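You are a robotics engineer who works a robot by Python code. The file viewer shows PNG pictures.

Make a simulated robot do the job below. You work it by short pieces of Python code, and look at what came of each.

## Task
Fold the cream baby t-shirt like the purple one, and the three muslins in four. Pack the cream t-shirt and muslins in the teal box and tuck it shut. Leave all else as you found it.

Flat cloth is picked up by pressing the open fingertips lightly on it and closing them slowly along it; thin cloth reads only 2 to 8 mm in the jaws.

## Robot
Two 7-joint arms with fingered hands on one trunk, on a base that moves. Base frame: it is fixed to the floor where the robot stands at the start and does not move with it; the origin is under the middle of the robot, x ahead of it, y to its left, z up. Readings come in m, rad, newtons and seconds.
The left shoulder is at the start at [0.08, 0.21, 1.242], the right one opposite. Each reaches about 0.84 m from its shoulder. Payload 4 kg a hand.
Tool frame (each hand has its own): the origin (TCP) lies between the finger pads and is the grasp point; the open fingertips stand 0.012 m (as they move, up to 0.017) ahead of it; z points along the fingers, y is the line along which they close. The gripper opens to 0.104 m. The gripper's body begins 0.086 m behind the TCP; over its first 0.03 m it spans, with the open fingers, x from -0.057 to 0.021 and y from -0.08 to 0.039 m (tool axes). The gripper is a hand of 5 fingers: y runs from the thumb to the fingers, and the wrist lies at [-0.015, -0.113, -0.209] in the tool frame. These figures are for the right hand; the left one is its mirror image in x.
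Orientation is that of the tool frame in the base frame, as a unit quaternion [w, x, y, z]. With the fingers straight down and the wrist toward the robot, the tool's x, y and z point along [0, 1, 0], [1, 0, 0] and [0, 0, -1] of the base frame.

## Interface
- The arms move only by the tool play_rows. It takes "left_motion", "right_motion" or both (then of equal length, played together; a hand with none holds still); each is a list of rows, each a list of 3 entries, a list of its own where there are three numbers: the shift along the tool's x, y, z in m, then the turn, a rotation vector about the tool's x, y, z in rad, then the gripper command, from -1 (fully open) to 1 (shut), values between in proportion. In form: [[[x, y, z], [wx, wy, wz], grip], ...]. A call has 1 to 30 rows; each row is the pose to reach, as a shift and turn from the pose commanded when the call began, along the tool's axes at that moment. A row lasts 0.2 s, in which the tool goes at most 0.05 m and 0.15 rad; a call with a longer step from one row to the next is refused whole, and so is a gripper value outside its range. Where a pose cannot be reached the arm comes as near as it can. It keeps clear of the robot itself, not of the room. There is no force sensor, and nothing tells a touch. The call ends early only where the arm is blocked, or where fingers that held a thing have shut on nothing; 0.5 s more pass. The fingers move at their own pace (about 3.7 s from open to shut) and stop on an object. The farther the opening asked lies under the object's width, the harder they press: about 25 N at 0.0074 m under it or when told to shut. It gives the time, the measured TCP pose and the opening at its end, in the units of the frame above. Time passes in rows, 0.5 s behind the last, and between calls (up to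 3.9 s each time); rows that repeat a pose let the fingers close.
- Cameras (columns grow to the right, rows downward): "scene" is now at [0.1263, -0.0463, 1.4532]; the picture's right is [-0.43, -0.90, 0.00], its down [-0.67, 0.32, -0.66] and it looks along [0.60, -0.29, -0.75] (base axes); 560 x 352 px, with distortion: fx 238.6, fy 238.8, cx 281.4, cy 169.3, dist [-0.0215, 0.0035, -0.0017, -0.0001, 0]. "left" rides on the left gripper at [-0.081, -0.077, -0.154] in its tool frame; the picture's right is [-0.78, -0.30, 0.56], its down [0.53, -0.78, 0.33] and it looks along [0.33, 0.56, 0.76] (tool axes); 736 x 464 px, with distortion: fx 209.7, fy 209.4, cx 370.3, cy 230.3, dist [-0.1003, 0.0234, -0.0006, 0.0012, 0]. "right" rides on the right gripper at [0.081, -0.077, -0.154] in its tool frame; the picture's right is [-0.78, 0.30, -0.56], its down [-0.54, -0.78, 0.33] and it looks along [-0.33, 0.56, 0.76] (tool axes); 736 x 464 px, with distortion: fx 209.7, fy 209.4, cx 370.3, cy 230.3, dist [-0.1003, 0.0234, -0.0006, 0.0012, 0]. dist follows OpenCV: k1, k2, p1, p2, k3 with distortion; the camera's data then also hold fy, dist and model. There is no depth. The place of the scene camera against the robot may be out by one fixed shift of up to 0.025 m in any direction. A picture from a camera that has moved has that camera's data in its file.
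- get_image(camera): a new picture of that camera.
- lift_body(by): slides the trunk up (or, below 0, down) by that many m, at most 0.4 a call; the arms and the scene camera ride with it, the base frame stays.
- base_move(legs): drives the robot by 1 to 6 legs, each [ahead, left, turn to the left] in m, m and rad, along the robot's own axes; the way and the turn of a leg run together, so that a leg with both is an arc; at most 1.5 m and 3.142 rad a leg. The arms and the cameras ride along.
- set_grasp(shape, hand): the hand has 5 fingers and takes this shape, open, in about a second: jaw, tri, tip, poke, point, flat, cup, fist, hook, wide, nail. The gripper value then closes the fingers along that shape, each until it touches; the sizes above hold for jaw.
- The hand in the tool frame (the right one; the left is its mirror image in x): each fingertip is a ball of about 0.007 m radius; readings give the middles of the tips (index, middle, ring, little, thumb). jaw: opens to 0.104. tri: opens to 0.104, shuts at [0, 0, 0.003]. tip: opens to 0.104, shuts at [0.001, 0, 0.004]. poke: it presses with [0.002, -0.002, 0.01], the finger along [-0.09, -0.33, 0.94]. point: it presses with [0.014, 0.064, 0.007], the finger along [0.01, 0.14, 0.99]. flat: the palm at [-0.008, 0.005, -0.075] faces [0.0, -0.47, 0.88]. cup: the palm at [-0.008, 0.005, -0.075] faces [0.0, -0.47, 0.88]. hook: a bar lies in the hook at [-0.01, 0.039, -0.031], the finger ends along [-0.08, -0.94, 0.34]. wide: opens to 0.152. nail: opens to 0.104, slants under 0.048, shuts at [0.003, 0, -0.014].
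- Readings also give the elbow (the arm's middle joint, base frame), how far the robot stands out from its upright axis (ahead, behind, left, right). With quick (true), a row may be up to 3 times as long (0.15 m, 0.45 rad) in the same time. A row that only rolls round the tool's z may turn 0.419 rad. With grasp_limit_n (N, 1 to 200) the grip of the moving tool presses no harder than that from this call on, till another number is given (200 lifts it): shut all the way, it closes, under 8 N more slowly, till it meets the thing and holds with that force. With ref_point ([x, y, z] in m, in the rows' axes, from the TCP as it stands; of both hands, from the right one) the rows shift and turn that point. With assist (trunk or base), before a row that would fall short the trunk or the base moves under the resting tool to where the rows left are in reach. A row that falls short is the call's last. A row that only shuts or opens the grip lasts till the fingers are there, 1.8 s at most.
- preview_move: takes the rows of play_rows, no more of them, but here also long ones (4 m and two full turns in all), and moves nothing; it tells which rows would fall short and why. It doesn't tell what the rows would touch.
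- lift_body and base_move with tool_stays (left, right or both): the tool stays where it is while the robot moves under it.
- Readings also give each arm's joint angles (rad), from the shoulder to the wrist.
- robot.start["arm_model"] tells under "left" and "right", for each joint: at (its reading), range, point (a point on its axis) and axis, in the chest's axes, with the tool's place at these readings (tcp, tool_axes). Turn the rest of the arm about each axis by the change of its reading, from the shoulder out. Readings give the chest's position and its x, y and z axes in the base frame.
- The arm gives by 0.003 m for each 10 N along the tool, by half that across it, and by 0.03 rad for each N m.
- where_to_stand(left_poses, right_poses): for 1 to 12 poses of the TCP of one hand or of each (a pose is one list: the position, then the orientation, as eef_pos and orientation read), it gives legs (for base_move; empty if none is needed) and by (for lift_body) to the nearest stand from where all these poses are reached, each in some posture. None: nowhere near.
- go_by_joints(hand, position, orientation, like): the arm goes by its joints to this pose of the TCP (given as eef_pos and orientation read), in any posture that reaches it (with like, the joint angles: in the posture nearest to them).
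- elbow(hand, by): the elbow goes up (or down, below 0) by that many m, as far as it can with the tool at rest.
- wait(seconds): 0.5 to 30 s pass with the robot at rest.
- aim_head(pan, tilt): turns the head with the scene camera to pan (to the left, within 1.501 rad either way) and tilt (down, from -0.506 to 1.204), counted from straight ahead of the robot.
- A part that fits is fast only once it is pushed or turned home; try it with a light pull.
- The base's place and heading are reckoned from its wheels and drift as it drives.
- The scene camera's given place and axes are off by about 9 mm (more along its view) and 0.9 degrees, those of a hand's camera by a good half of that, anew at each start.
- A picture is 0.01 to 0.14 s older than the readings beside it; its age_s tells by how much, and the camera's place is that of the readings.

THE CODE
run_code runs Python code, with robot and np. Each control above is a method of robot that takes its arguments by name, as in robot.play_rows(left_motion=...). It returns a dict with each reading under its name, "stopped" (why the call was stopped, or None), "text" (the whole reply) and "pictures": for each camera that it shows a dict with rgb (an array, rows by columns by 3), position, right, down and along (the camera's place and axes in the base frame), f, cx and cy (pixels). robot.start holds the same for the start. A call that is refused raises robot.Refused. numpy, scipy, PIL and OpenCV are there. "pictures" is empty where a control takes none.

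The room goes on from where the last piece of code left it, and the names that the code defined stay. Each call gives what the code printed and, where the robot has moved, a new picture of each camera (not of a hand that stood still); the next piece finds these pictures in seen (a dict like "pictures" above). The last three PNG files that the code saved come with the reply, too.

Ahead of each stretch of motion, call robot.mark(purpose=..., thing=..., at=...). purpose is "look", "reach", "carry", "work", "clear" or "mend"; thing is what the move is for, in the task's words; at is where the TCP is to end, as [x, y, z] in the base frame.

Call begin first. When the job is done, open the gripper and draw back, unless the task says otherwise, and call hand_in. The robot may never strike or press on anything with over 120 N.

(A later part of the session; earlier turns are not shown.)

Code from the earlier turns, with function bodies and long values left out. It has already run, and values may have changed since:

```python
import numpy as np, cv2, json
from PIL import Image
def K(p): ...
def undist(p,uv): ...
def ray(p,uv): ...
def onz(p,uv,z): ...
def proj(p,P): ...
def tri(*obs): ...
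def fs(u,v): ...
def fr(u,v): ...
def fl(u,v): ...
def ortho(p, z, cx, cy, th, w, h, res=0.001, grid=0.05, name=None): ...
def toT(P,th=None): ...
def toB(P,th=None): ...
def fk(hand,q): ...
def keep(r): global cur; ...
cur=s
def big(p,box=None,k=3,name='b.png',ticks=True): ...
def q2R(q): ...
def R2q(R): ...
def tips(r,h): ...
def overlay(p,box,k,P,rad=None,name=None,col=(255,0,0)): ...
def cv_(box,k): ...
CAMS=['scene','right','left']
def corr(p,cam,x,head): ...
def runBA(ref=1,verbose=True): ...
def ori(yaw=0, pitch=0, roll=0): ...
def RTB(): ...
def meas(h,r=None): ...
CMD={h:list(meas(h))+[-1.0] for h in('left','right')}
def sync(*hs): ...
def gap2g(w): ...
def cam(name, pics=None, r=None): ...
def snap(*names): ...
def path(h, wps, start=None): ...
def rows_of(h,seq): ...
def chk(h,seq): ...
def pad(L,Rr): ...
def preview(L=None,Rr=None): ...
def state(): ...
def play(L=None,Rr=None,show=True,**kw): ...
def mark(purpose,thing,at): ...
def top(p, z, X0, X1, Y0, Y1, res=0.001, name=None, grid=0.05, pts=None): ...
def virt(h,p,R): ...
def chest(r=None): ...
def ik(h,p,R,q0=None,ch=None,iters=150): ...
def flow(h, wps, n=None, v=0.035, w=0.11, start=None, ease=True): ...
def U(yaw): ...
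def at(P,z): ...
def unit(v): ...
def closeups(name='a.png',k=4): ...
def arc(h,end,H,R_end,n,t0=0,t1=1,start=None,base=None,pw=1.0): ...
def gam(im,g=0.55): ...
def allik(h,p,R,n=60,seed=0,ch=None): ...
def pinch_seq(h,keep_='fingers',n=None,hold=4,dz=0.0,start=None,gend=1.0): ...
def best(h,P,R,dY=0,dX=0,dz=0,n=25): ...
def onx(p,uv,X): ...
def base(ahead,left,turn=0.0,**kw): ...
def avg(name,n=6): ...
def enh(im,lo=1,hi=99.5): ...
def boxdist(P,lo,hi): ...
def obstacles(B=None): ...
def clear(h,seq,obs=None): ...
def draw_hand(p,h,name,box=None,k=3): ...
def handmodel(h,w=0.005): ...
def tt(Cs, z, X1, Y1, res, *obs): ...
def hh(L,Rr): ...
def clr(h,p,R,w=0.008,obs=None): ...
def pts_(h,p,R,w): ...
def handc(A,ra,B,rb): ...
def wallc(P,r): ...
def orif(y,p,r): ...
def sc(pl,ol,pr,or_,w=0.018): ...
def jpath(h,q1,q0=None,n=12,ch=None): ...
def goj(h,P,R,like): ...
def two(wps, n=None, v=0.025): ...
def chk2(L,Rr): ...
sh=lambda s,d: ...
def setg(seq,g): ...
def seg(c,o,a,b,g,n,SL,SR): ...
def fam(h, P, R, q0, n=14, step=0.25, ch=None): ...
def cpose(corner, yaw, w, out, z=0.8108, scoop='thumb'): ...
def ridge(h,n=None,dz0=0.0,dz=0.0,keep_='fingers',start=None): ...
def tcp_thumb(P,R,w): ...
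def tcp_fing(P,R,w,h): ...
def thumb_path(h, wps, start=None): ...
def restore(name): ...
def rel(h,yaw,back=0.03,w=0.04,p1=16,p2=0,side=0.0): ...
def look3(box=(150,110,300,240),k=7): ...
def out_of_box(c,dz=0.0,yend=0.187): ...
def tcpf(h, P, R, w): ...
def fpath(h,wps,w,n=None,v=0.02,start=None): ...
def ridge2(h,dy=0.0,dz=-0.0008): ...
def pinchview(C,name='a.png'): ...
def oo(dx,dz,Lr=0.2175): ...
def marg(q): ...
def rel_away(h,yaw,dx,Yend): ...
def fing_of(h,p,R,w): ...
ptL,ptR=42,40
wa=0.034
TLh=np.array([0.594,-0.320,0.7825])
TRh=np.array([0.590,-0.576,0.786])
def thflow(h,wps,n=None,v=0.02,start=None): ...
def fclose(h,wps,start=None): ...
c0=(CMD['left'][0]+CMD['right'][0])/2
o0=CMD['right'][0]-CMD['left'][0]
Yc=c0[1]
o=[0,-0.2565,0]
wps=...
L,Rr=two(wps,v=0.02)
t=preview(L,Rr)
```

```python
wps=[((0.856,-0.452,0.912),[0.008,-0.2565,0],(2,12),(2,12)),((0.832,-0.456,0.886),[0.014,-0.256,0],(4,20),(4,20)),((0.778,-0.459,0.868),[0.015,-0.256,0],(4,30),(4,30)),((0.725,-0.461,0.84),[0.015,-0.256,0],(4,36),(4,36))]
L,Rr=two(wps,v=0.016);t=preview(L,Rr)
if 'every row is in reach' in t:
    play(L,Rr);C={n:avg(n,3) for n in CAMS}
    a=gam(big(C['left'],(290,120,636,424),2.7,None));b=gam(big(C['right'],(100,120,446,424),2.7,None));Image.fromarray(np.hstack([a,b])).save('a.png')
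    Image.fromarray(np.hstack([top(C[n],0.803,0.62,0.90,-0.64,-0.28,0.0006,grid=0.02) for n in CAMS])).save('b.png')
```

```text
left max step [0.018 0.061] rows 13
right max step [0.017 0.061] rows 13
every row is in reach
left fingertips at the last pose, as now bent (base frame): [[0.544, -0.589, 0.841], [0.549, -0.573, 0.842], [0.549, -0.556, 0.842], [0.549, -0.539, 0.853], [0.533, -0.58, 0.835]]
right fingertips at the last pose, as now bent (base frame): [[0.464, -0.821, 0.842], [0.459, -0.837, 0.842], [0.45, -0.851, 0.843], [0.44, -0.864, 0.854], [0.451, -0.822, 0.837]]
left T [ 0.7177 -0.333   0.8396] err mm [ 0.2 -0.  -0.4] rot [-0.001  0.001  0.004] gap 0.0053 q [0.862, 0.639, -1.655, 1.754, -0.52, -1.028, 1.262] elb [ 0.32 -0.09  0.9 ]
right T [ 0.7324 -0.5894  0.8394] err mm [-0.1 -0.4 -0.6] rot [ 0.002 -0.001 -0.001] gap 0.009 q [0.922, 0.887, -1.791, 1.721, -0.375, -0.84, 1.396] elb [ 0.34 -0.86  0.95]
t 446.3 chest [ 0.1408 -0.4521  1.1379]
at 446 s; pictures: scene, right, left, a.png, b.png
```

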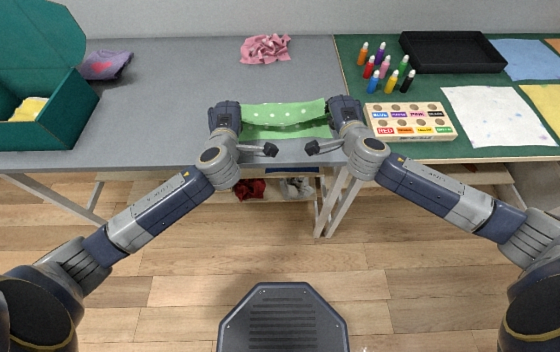

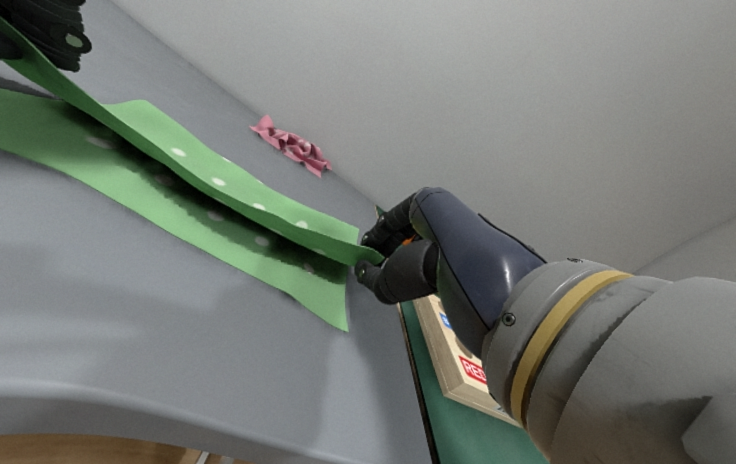

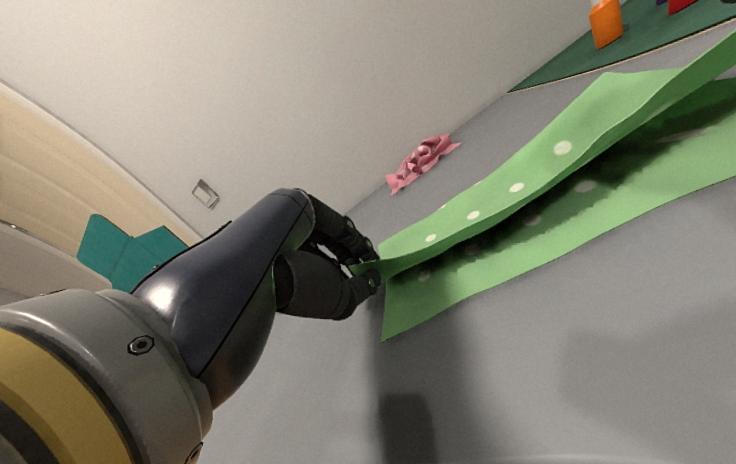

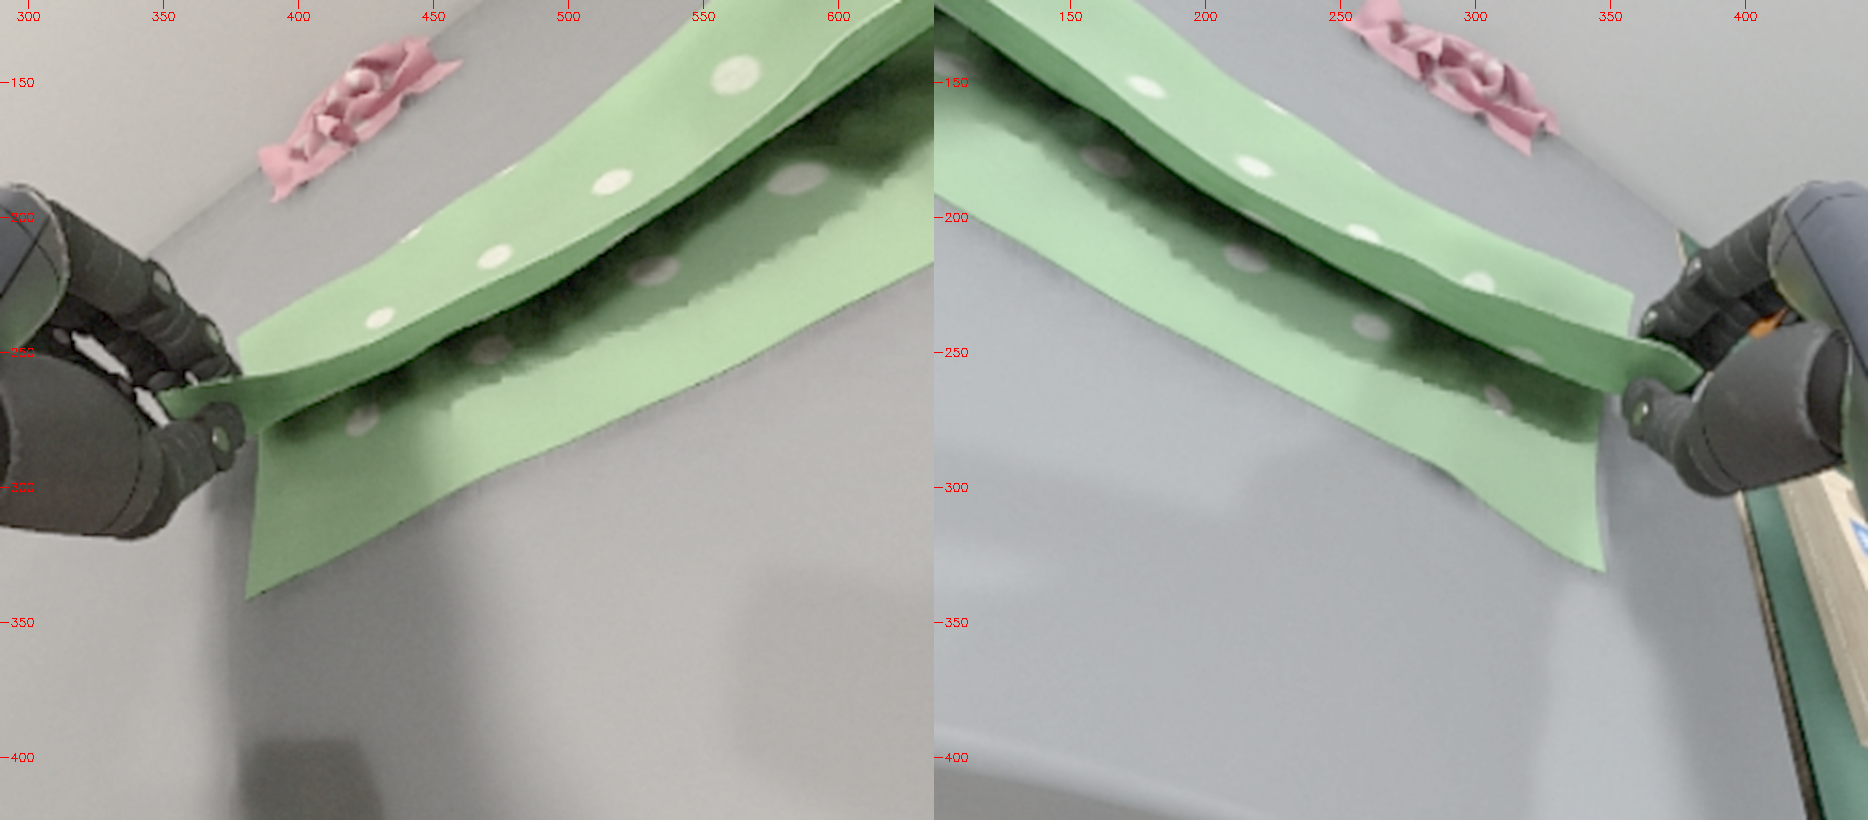

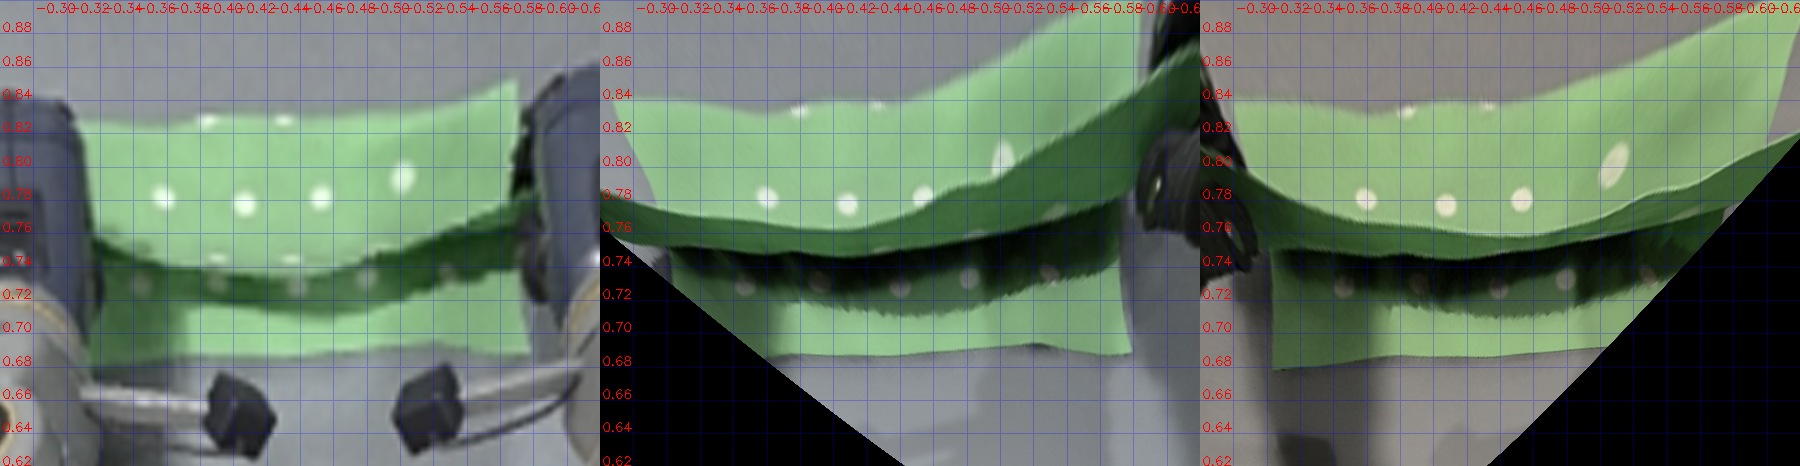

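```python
def setdown(h,P,yaw,pt,n=5,z=0.8208):
    a=flow(h,[(at(P,z),ori(yaw,pt),None)],n=n);p,R,g=a[-1];th=p+R@np.array([0,-0.0095,0.003]);u=U(yaw)
    b=path(h,[(tcp_thumb(th+[0,0,0.0005],R,0.022),R,gap2g(0.022),3),(None,None,None,1)],a[-1]);q=b[-1][0]
    return a+b+flow(h,[(q-u*0.028+[0,0,0.002],None,None),(q-u*0.045+[0,0,0.05],ori(yaw,pt-12),gap2g(0.03))],n=7,start=b[-1])
L=setdown('left',(0.695,-0.3365),2,36);Rr=setdown('right',(0.703,-0.5915),2,36);t=preview(L,Rr)
if 'every row is in reach' in t:
    play(L,Rr);C={n:avg(n,3) for n in CAMS}
    a=gam(big(C['left'],(290,60,636,364),2.7,None));b=gam(big(C['right'],(100,60,446,364),2.7,None));Image.fromarray(np.hstack([a,b])).save('a.png')
    Image.fromarray(np.hstack([top(C[n],0.805,0.62,0.90,-0.64,-0.28,0.0006,grid=0.02) for n in CAMS])).save('b.png')
```

```text
left max step [0.014 0.052] rows 16
right max step [0.014 0.052] rows 16
every row is in reach
left fingertips at the last pose, as now bent (base frame): [[0.488, -0.572, 0.876], [0.493, -0.555, 0.876], [0.494, -0.539, 0.877], [0.496, -0.523, 0.889], [0.476, -0.562, 0.872]]
right fingertips at the last pose, as now bent (base frame): [[0.402, -0.799, 0.876], [0.396, -0.815, 0.876], [0.387, -0.829, 0.878], [0.379, -0.843, 0.89], [0.388, -0.8, 0.874]]
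left T [ 0.6591 -0.3376  0.8752] err mm [ 0.9  0.2 -0.7] rot [-0.002  0.005 -0.001] gap 0.0295 q [0.852, 0.689, -1.566, 2.012, -0.164, -1.321, 1.005] elb [ 0.33 -0.09  0.91]
right T [ 0.6666 -0.5931  0.8753] err mm [ 0.4 -0.3 -0.6] rot [0.002 0.001 0.004] gap 0.0298 q [0.951, 1.004, -1.737, 2.007, 0.031, -1.161, 1.199] elb [ 0.35 -0.88  0.98]
t 450.2 chest [ 0.1413 -0.452   1.1385]
at 450 s; pictures: scene, right, left, a.png, b.png
```

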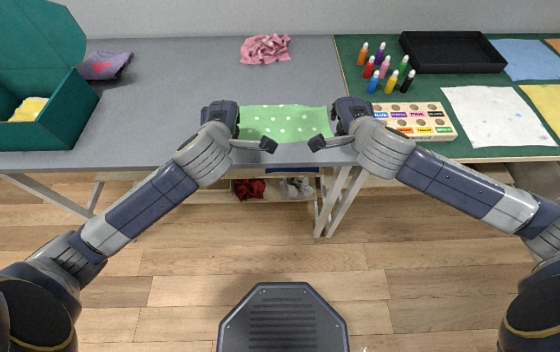

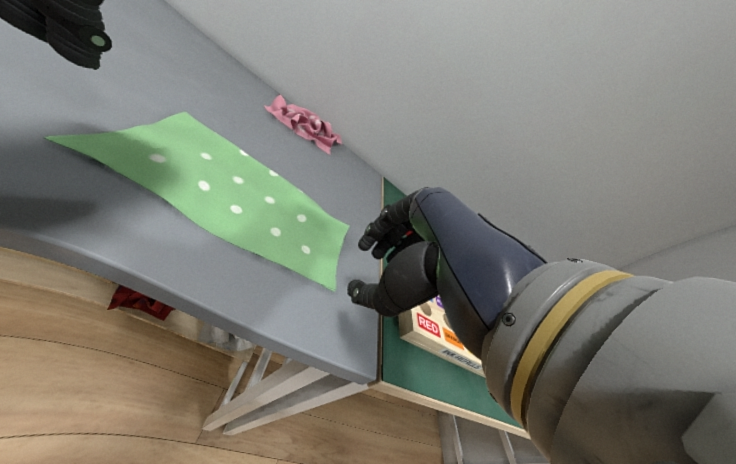

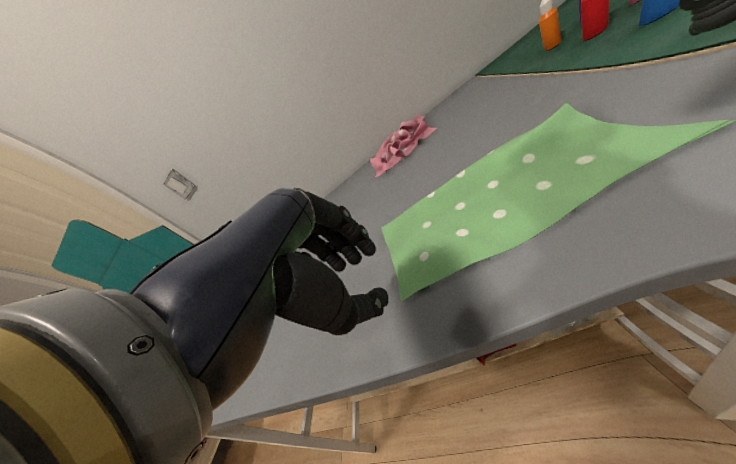

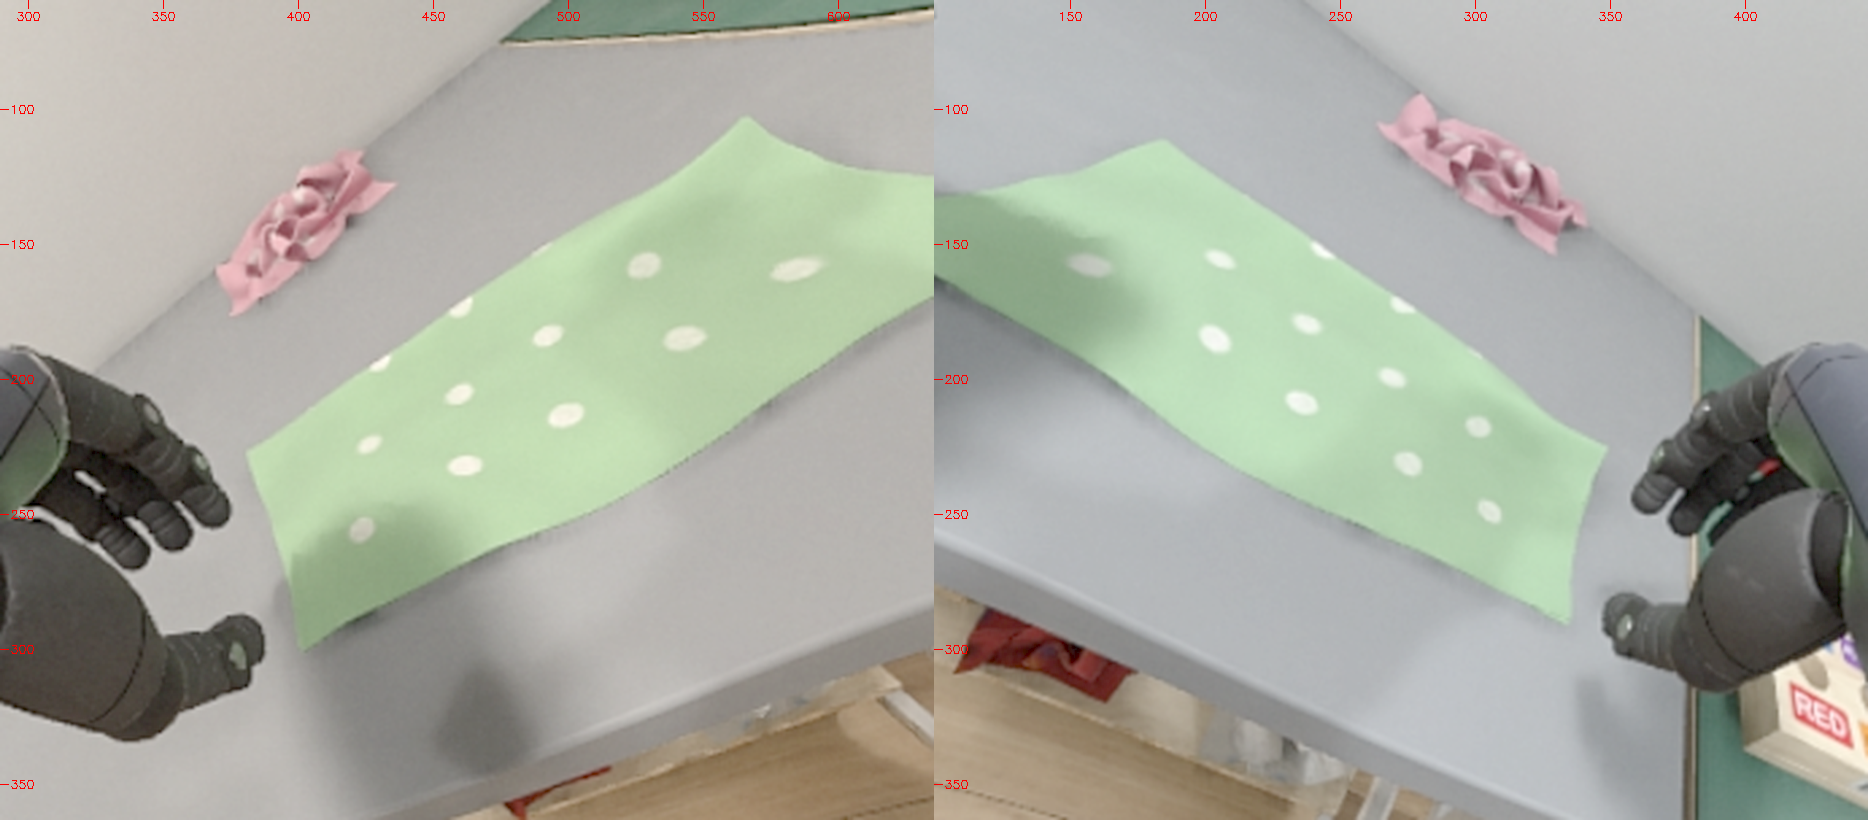

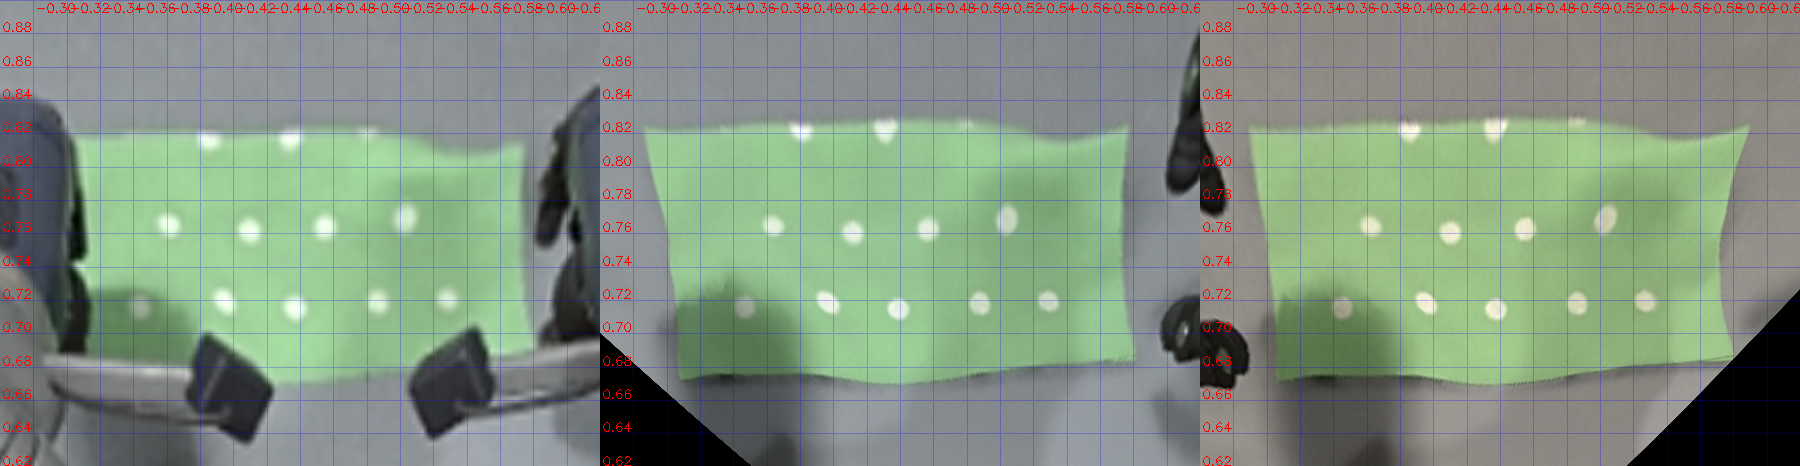

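```python
mark('reach','green muslin, middle of the strip',(0.74,-0.46,0.82))
r=keep(robot.lift_body(by=0.10));base(0.135,0.0)
C={n:avg(n,4) for n in CAMS}
Image.fromarray(np.hstack([top(C[n],0.806,0.62,0.90,-0.64,-0.28,0.0006,grid=0.02) for n in CAMS])).save('b.png')
```

```text
left T [ 0.7928 -0.3374  0.9748] err mm [0. 0. 0.] rot [0. 0. 0.] gap 0.0295 q [0.855, 0.693, -1.573, 2.014, -0.166, -1.321, 1.012] elb [ 0.47 -0.09  1.01]
right T [ 0.8008 -0.5927  0.975 ] err mm [0. 0. 0.] rot [0. 0. 0.] gap 0.0298 q [0.955, 1.002, -1.737, 2.009, 0.03, -1.159, 1.199] elb [ 0.48 -0.88  1.08]
t 453.9 chest [ 0.2758 -0.4522  1.2384]
[0.0813, -0.5218, -0.401]
at 454 s; pictures: scene, right, left, b.png
```

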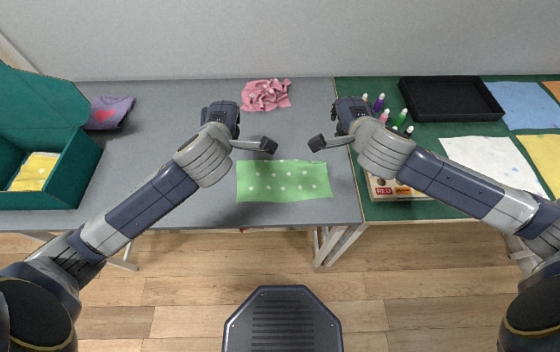

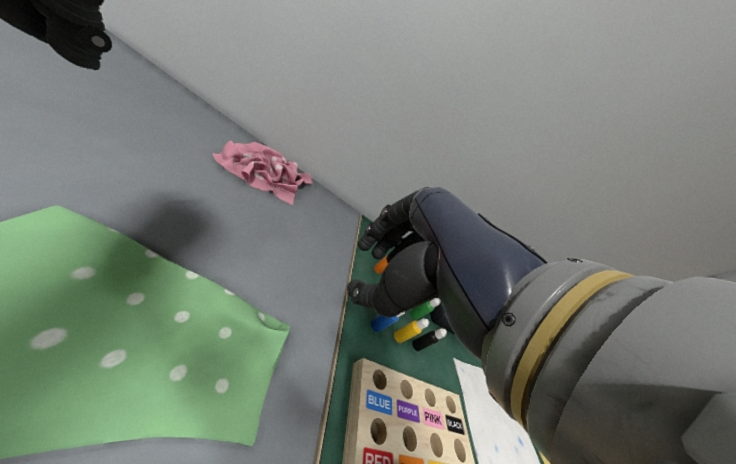

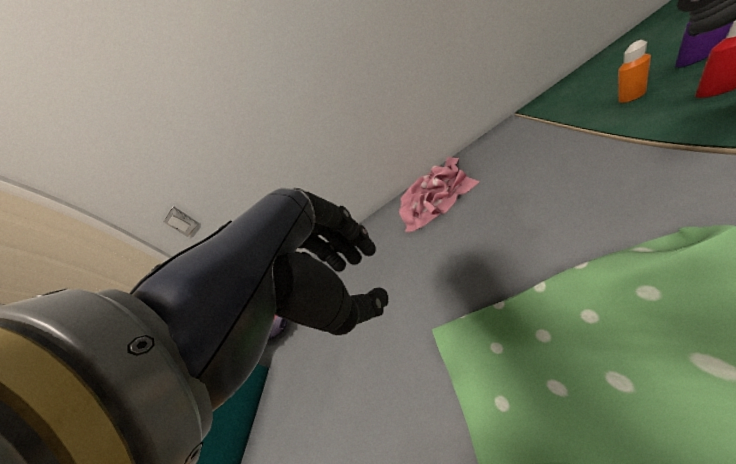

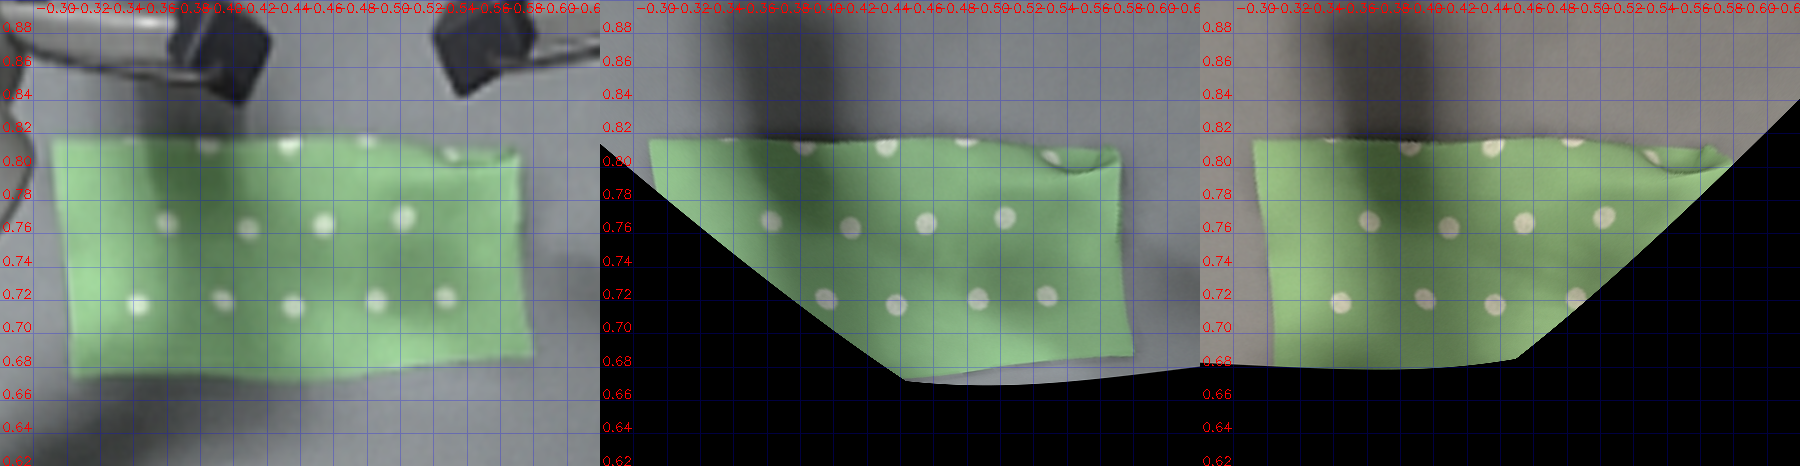

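```python
w2=0.056;g2w=gap2g(w2);yl,yr=-87,92.5
PL=np.array([0.703,-0.459,0.8108]);PR=np.array([0.7925,-0.453,0.8108])
L=flow('left',[(np.array([0.73,-0.375,0.925]),ori(-48,8),g2w),(PL+[0,0.004,0.045],ori(yl,0),None),(PL+[0,0,0.004],None,None)],n=19);L+=path('left',[(PL,None,None,1)],L[-1])
Rr=flow('right',[(np.array([0.795,-0.54,0.925]),ori(52,8),g2w),(PR+[0,-0.004,0.045],ori(yr,0),None),(PR+[0,0,0.004],None,None)],n=19);Rr+=path('right',[(PR,None,None,1)],Rr[-1])
t=preview(L,Rr);print(hh(L,Rr))
if 'every row is in reach' in t and hh(L,Rr)[0]>0.006:
    play(L,Rr);C={n:avg(n,3) for n in CAMS}
    print(toT(tips(cur,'left'))[[0,1,4]],toT(tips(cur,'right'))[[0,1,4]])
    Image.fromarray(np.hstack([top(C[n],0.806,0.62,0.90,-0.64,-0.28,0.0006,grid=0.02) for n in CAMS])).save('b.png')
```

```text
left max step [0.021 0.112] rows 20
right max step [0.021 0.113] rows 20
every row is in reach
left fingertips at the last pose, as now bent (base frame): [[0.463, -0.71, 0.807], [0.479, -0.716, 0.807], [0.495, -0.722, 0.811], [0.507, -0.729, 0.823], [0.483, -0.671, 0.808]]
right fingertips at the last pose, as now bent (base frame): [[0.563, -0.698, 0.807], [0.579, -0.703, 0.807], [0.595, -0.709, 0.811], [0.609, -0.712, 0.823], [0.553, -0.742, 0.808]]
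(0.002, 12)
at 454 s; pictures: scene
```

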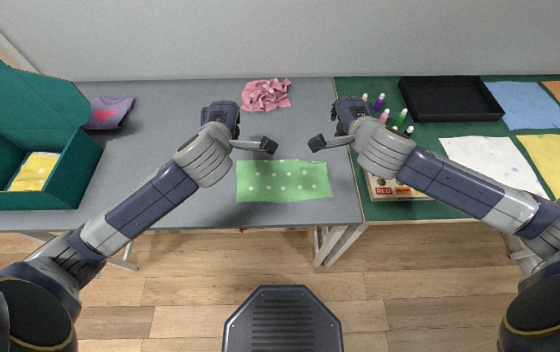

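```python
L=flow('left',[(np.array([0.705,-0.375,0.925]),ori(-48,8),g2w),(PL+[-0.005,0.006,0.045],ori(yl,0),None),(PL+[0,0,0.004],None,None)],n=19);L+=path('left',[(PL,None,None,1)],L[-1])
Rr=flow('right',[(np.array([0.81,-0.54,0.925]),ori(52,8),g2w),(PR+[0.005,-0.006,0.045],ori(yr,0),None),(PR+[0,0,0.004],None,None)],n=19);Rr+=path('right',[(PR,None,None,1)],Rr[-1])
t=preview(L,Rr);print(hh(L,Rr))
if 'every row is in reach' in t and hh(L,Rr)[0]>0.006:
    play(L,Rr);C={n:avg(n,3) for n in CAMS}
    print(toT(tips(cur,'left'))[[0,1,4]],toT(tips(cur,'right'))[[0,1,4]])
    Image.fromarray(np.hstack([top(C[n],0.806,0.62,0.90,-0.64,-0.28,0.0006,grid=0.02) for n in CAMS])).save('b.png')
```

```text
left max step [0.021 0.112] rows 20
right max step [0.021 0.113] rows 20
every row is in reach
left fingertips at the last pose, as now bent (base frame): [[0.463, -0.71, 0.807], [0.479, -0.716, 0.807], [0.495, -0.722, 0.811], [0.507, -0.729, 0.823], [0.483, -0.671, 0.808]]
right fingertips at the last pose, as now bent (base frame): [[0.563, -0.698, 0.807], [0.579, -0.703, 0.807], [0.595, -0.709, 0.811], [0.609, -0.712, 0.823], [0.553, -0.742, 0.808]]
(0.014, 19)
left T [ 0.703  -0.4594  0.8126] err mm [-0.  -0.4  1.8] rot [-0.002  0.002 -0.   ] gap 0.0552 q [0.534, 1.122, -1.873, 1.426, 1.588, -0.691, -0.744] elb [ 0.58 -0.09  1.11]
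right T [ 0.7929 -0.452   0.8123] err mm [0.4 1.  1.5] rot [-0.002 -0.002  0.003] gap 0.0549 q [0.298, 1.182, -1.761, 0.946, 2.007, -0.869, -1.243] elb [ 0.61 -0.77  1.13]
t 458.4 chest [ 0.2753 -0.4517  1.2379]
[[ 0.698  -0.4945  0.808 ]
 [ 0.7157 -0.4924  0.8083]
 [ 0.7018 -0.4249  0.8101]] [[ 0.7854 -0.4177  0.8081]
 [ 0.8018 -0.4167  0.8084]
 [ 0.7945 -0.4874  0.8091]]
at 458 s; pictures: scene, right, left, b.png
```

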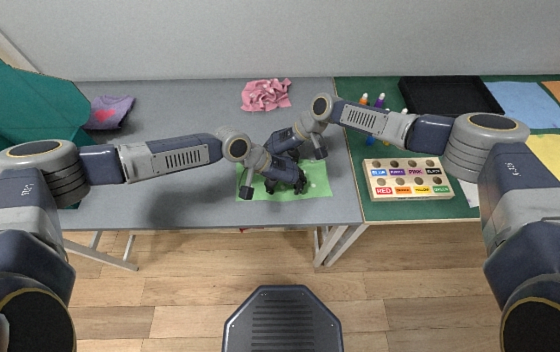

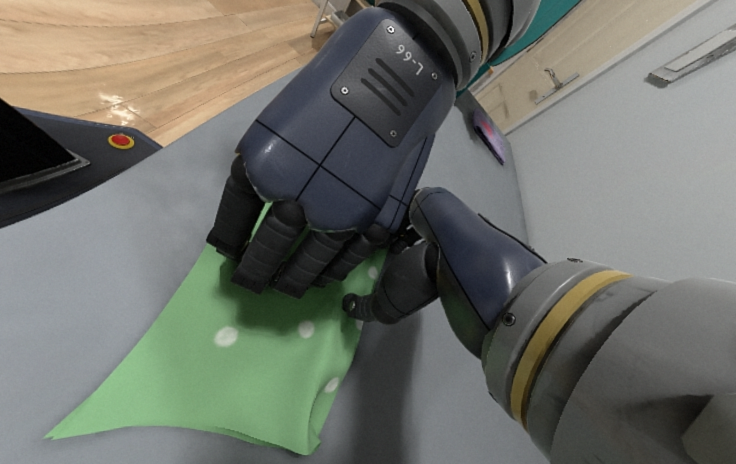

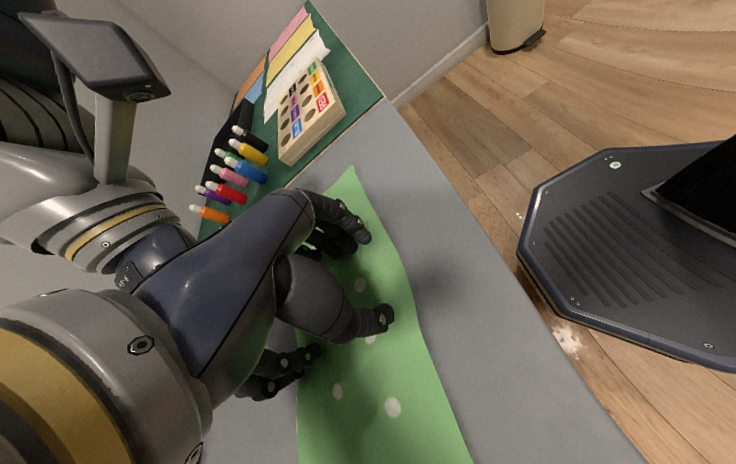

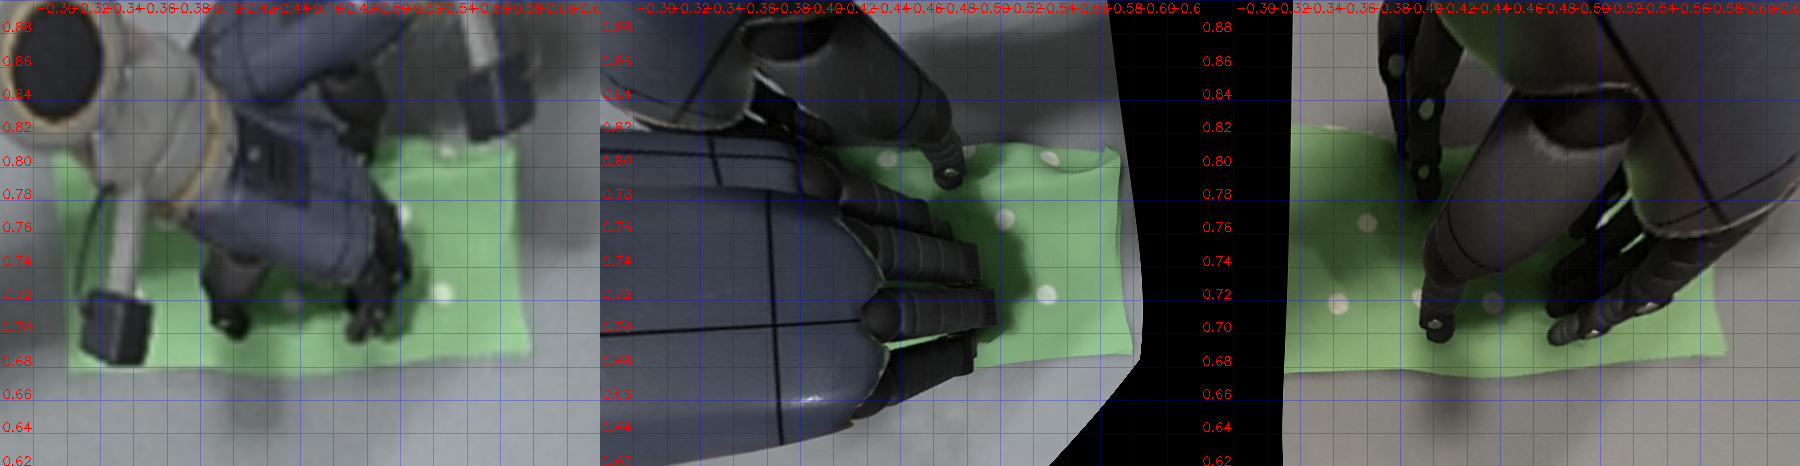

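```python
L=path('left',[(at(PL,0.8100),ori(yl,0.4),None,1),(None,None,gap2g(0.028),7)]);Rr=path('right',[(at(PR,0.8098),ori(yr,0.4),None,1),(None,None,gap2g(0.028),7)])
mark('work','fold the green muslin in four',PL);play(L,Rr,grasp_limit_n=10);C={n:avg(n,3) for n in CAMS}
a=gam(big(C['left'],(290,150,470,420),3,None));b=gam(big(C['right'],(200,190,440,460),3,None));c=gam(big(C['scene'],(235,150,335,210),9,None));c=np.vstack([c,np.zeros((810-540,900,3),np.uint8)]);Image.fromarray(np.hstack([a,b,c])).save('a.png')
top(C['scene'],0.806,0.62,0.90,-0.64,-0.28,0.0006,grid=0.02,name='b.png');
```

```text
left T [ 0.7032 -0.4599  0.8117] err mm [ 0.2 -0.9  1.7] rot [-0.007  0.    -0.   ] gap 0.0267 q [0.541, 1.112, -1.869, 1.422, 1.597, -0.691, -0.764] elb [ 0.58 -0.09  1.11]
right T [ 0.7928 -0.4516  0.8117] err mm [0.3 1.4 1.9] rot [-0.002 -0.003  0.005] gap 0.0257 q [0.3, 1.176, -1.756, 0.944, 2.009, -0.869, -1.251] elb [ 0.61 -0.77  1.13]
t 462.0 chest [ 0.2755 -0.4519  1.2377]
at 462 s; pictures: scene, right, left, b.png
```

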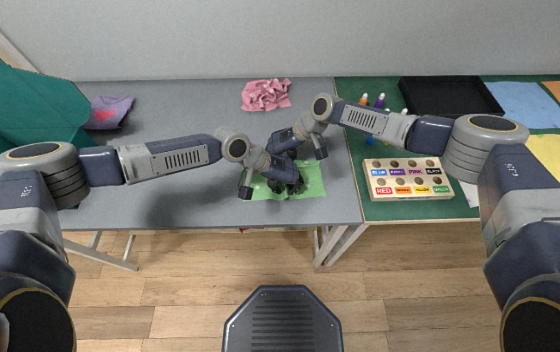

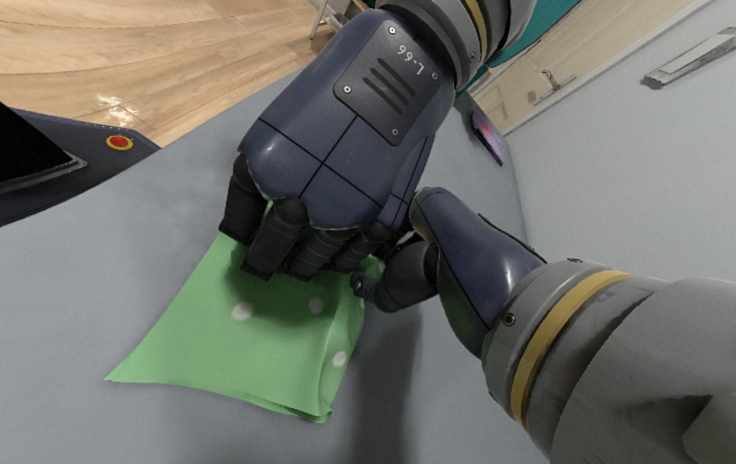

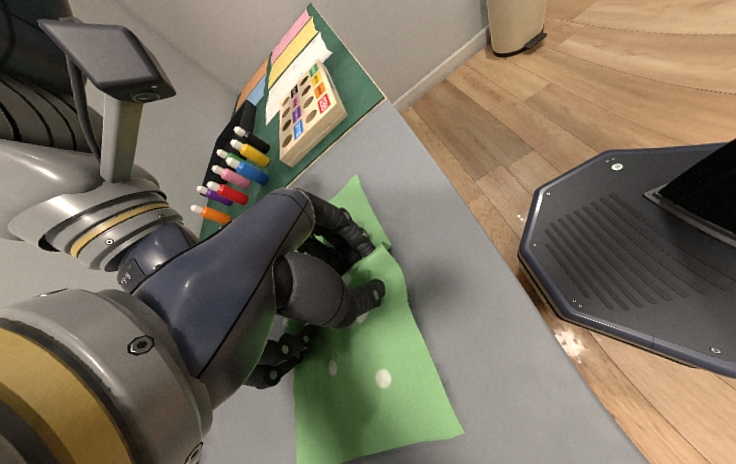

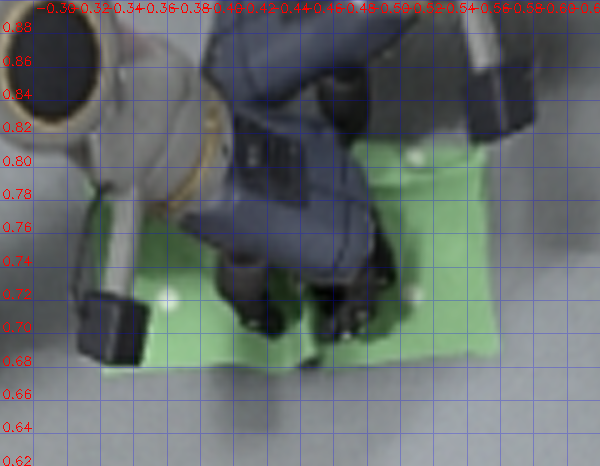

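```python
L=ridge('left',keep_='mid',dz=0.0003,n=5);Rr=ridge('right',keep_='mid',dz=0.0003,n=5)
play(L,Rr,grasp_limit_n=9);C={n:avg(n,3) for n in CAMS}
a=gam(big(C['left'],(290,150,470,420),3,None));b=gam(big(C['right'],(130,190,440,460),3,None));Image.fromarray(np.hstack([a,b])).save('c.png')
top(C['scene'],0.806,0.62,0.90,-0.64,-0.28,0.0006,grid=0.02,name='b.png');
```

```text
left T [ 0.7033 -0.4595  0.8118] err mm [ 0.3 -0.5  1.5] rot [-0.005  0.002  0.002] gap 0.0118 q [0.541, 1.114, -1.869, 1.422, 1.595, -0.691, -0.763] elb [ 0.58 -0.09  1.11]
right T [ 0.7928 -0.4521  0.8114] err mm [0.3 0.9 1.3] rot [ 0.001 -0.001  0.005] gap 0.0146 q [0.3, 1.176, -1.756, 0.944, 2.007, -0.869, -1.251] elb [ 0.61 -0.77  1.13]
t 464.9 chest [ 0.2755 -0.4519  1.2378]
at 465 s; pictures: scene, right, left, c.png, b.png
```

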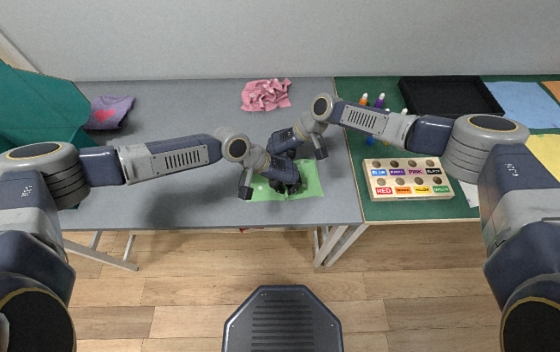

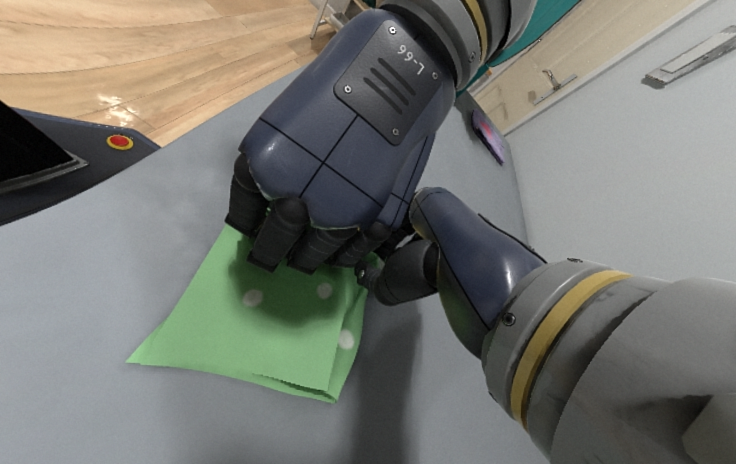

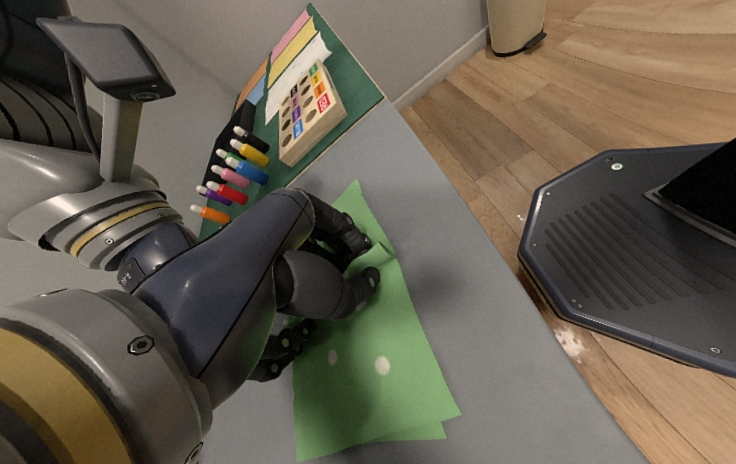

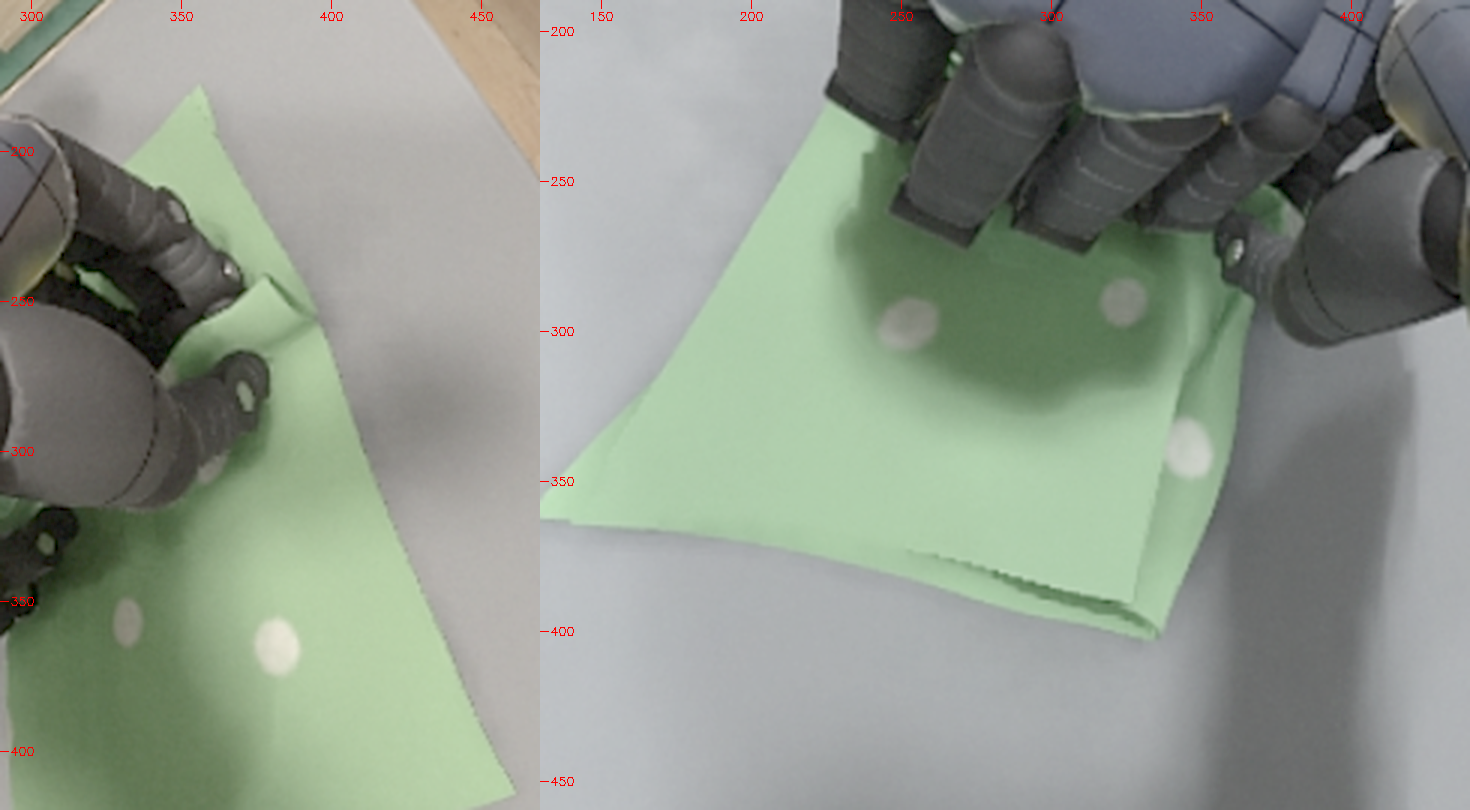

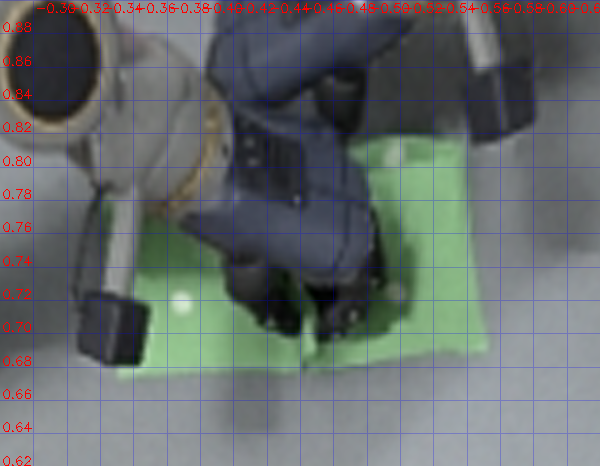

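```python
c0=(CMD['left'][0]+CMD['right'][0])/2
L,Rr=two([(c0+[0,0,0.07],[0.0905,0.005,0],(-87,2),(92,-1)),(c0+[-0.012,0.015,0.175],[0.092,0.002,0],(-84,9),(92,-5))],v=0.018)
t=preview(L,Rr);print(hh(L,Rr))
if 'every row is in reach' in t and hh(L,Rr)[0]>0.006:
    play(L,Rr)
    C={n:avg(n,3) for n in CAMS}
    a=gam(big(C['left'],(270,200,520,400),3.5,None));b=gam(big(C['right'],(170,200,470,400),3.5,None));Image.fromarray(np.hstack([a,b])).save('b.png')
    big(C['scene'],(230,130,330,220),9,'a.png')
```

```text
left max step [0.02  0.024] rows 11
right max step [0.02  0.013] rows 11
every row is in reach
left fingertips at the last pose, as now bent (base frame): [[0.461, -0.68, 0.984], [0.477, -0.687, 0.984], [0.494, -0.688, 0.987], [0.509, -0.692, 0.999], [0.47, -0.667, 0.985]]
right fingertips at the last pose, as now bent (base frame): [[0.554, -0.692, 0.981], [0.571, -0.695, 0.982], [0.584, -0.704, 0.984], [0.6, -0.706, 0.996], [0.553, -0.708, 0.986]]
(0.014, 0)
left T [ 0.69   -0.4418  0.9854] err mm [0.2 0.2 0.2] rot [-0.001 -0.002  0.002] gap 0.009 q [0.766, 1.349, -1.634, 1.796, 1.747, -0.843, -0.583] elb [ 0.55 -0.03  1.17]
right T [ 0.7818 -0.4393  0.9854] err mm [0.1 0.7 0.2] rot [-0.003  0.003  0.001] gap 0.0146 q [0.328, 1.576, -1.703, 1.239, 2.032, -1.038, -0.841] elb [ 0.63 -0.78  1.24]
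t 467.7 chest [ 0.2765 -0.4516  1.2387]
at 469 s; pictures: scene, right, left, b.png, a.png
```

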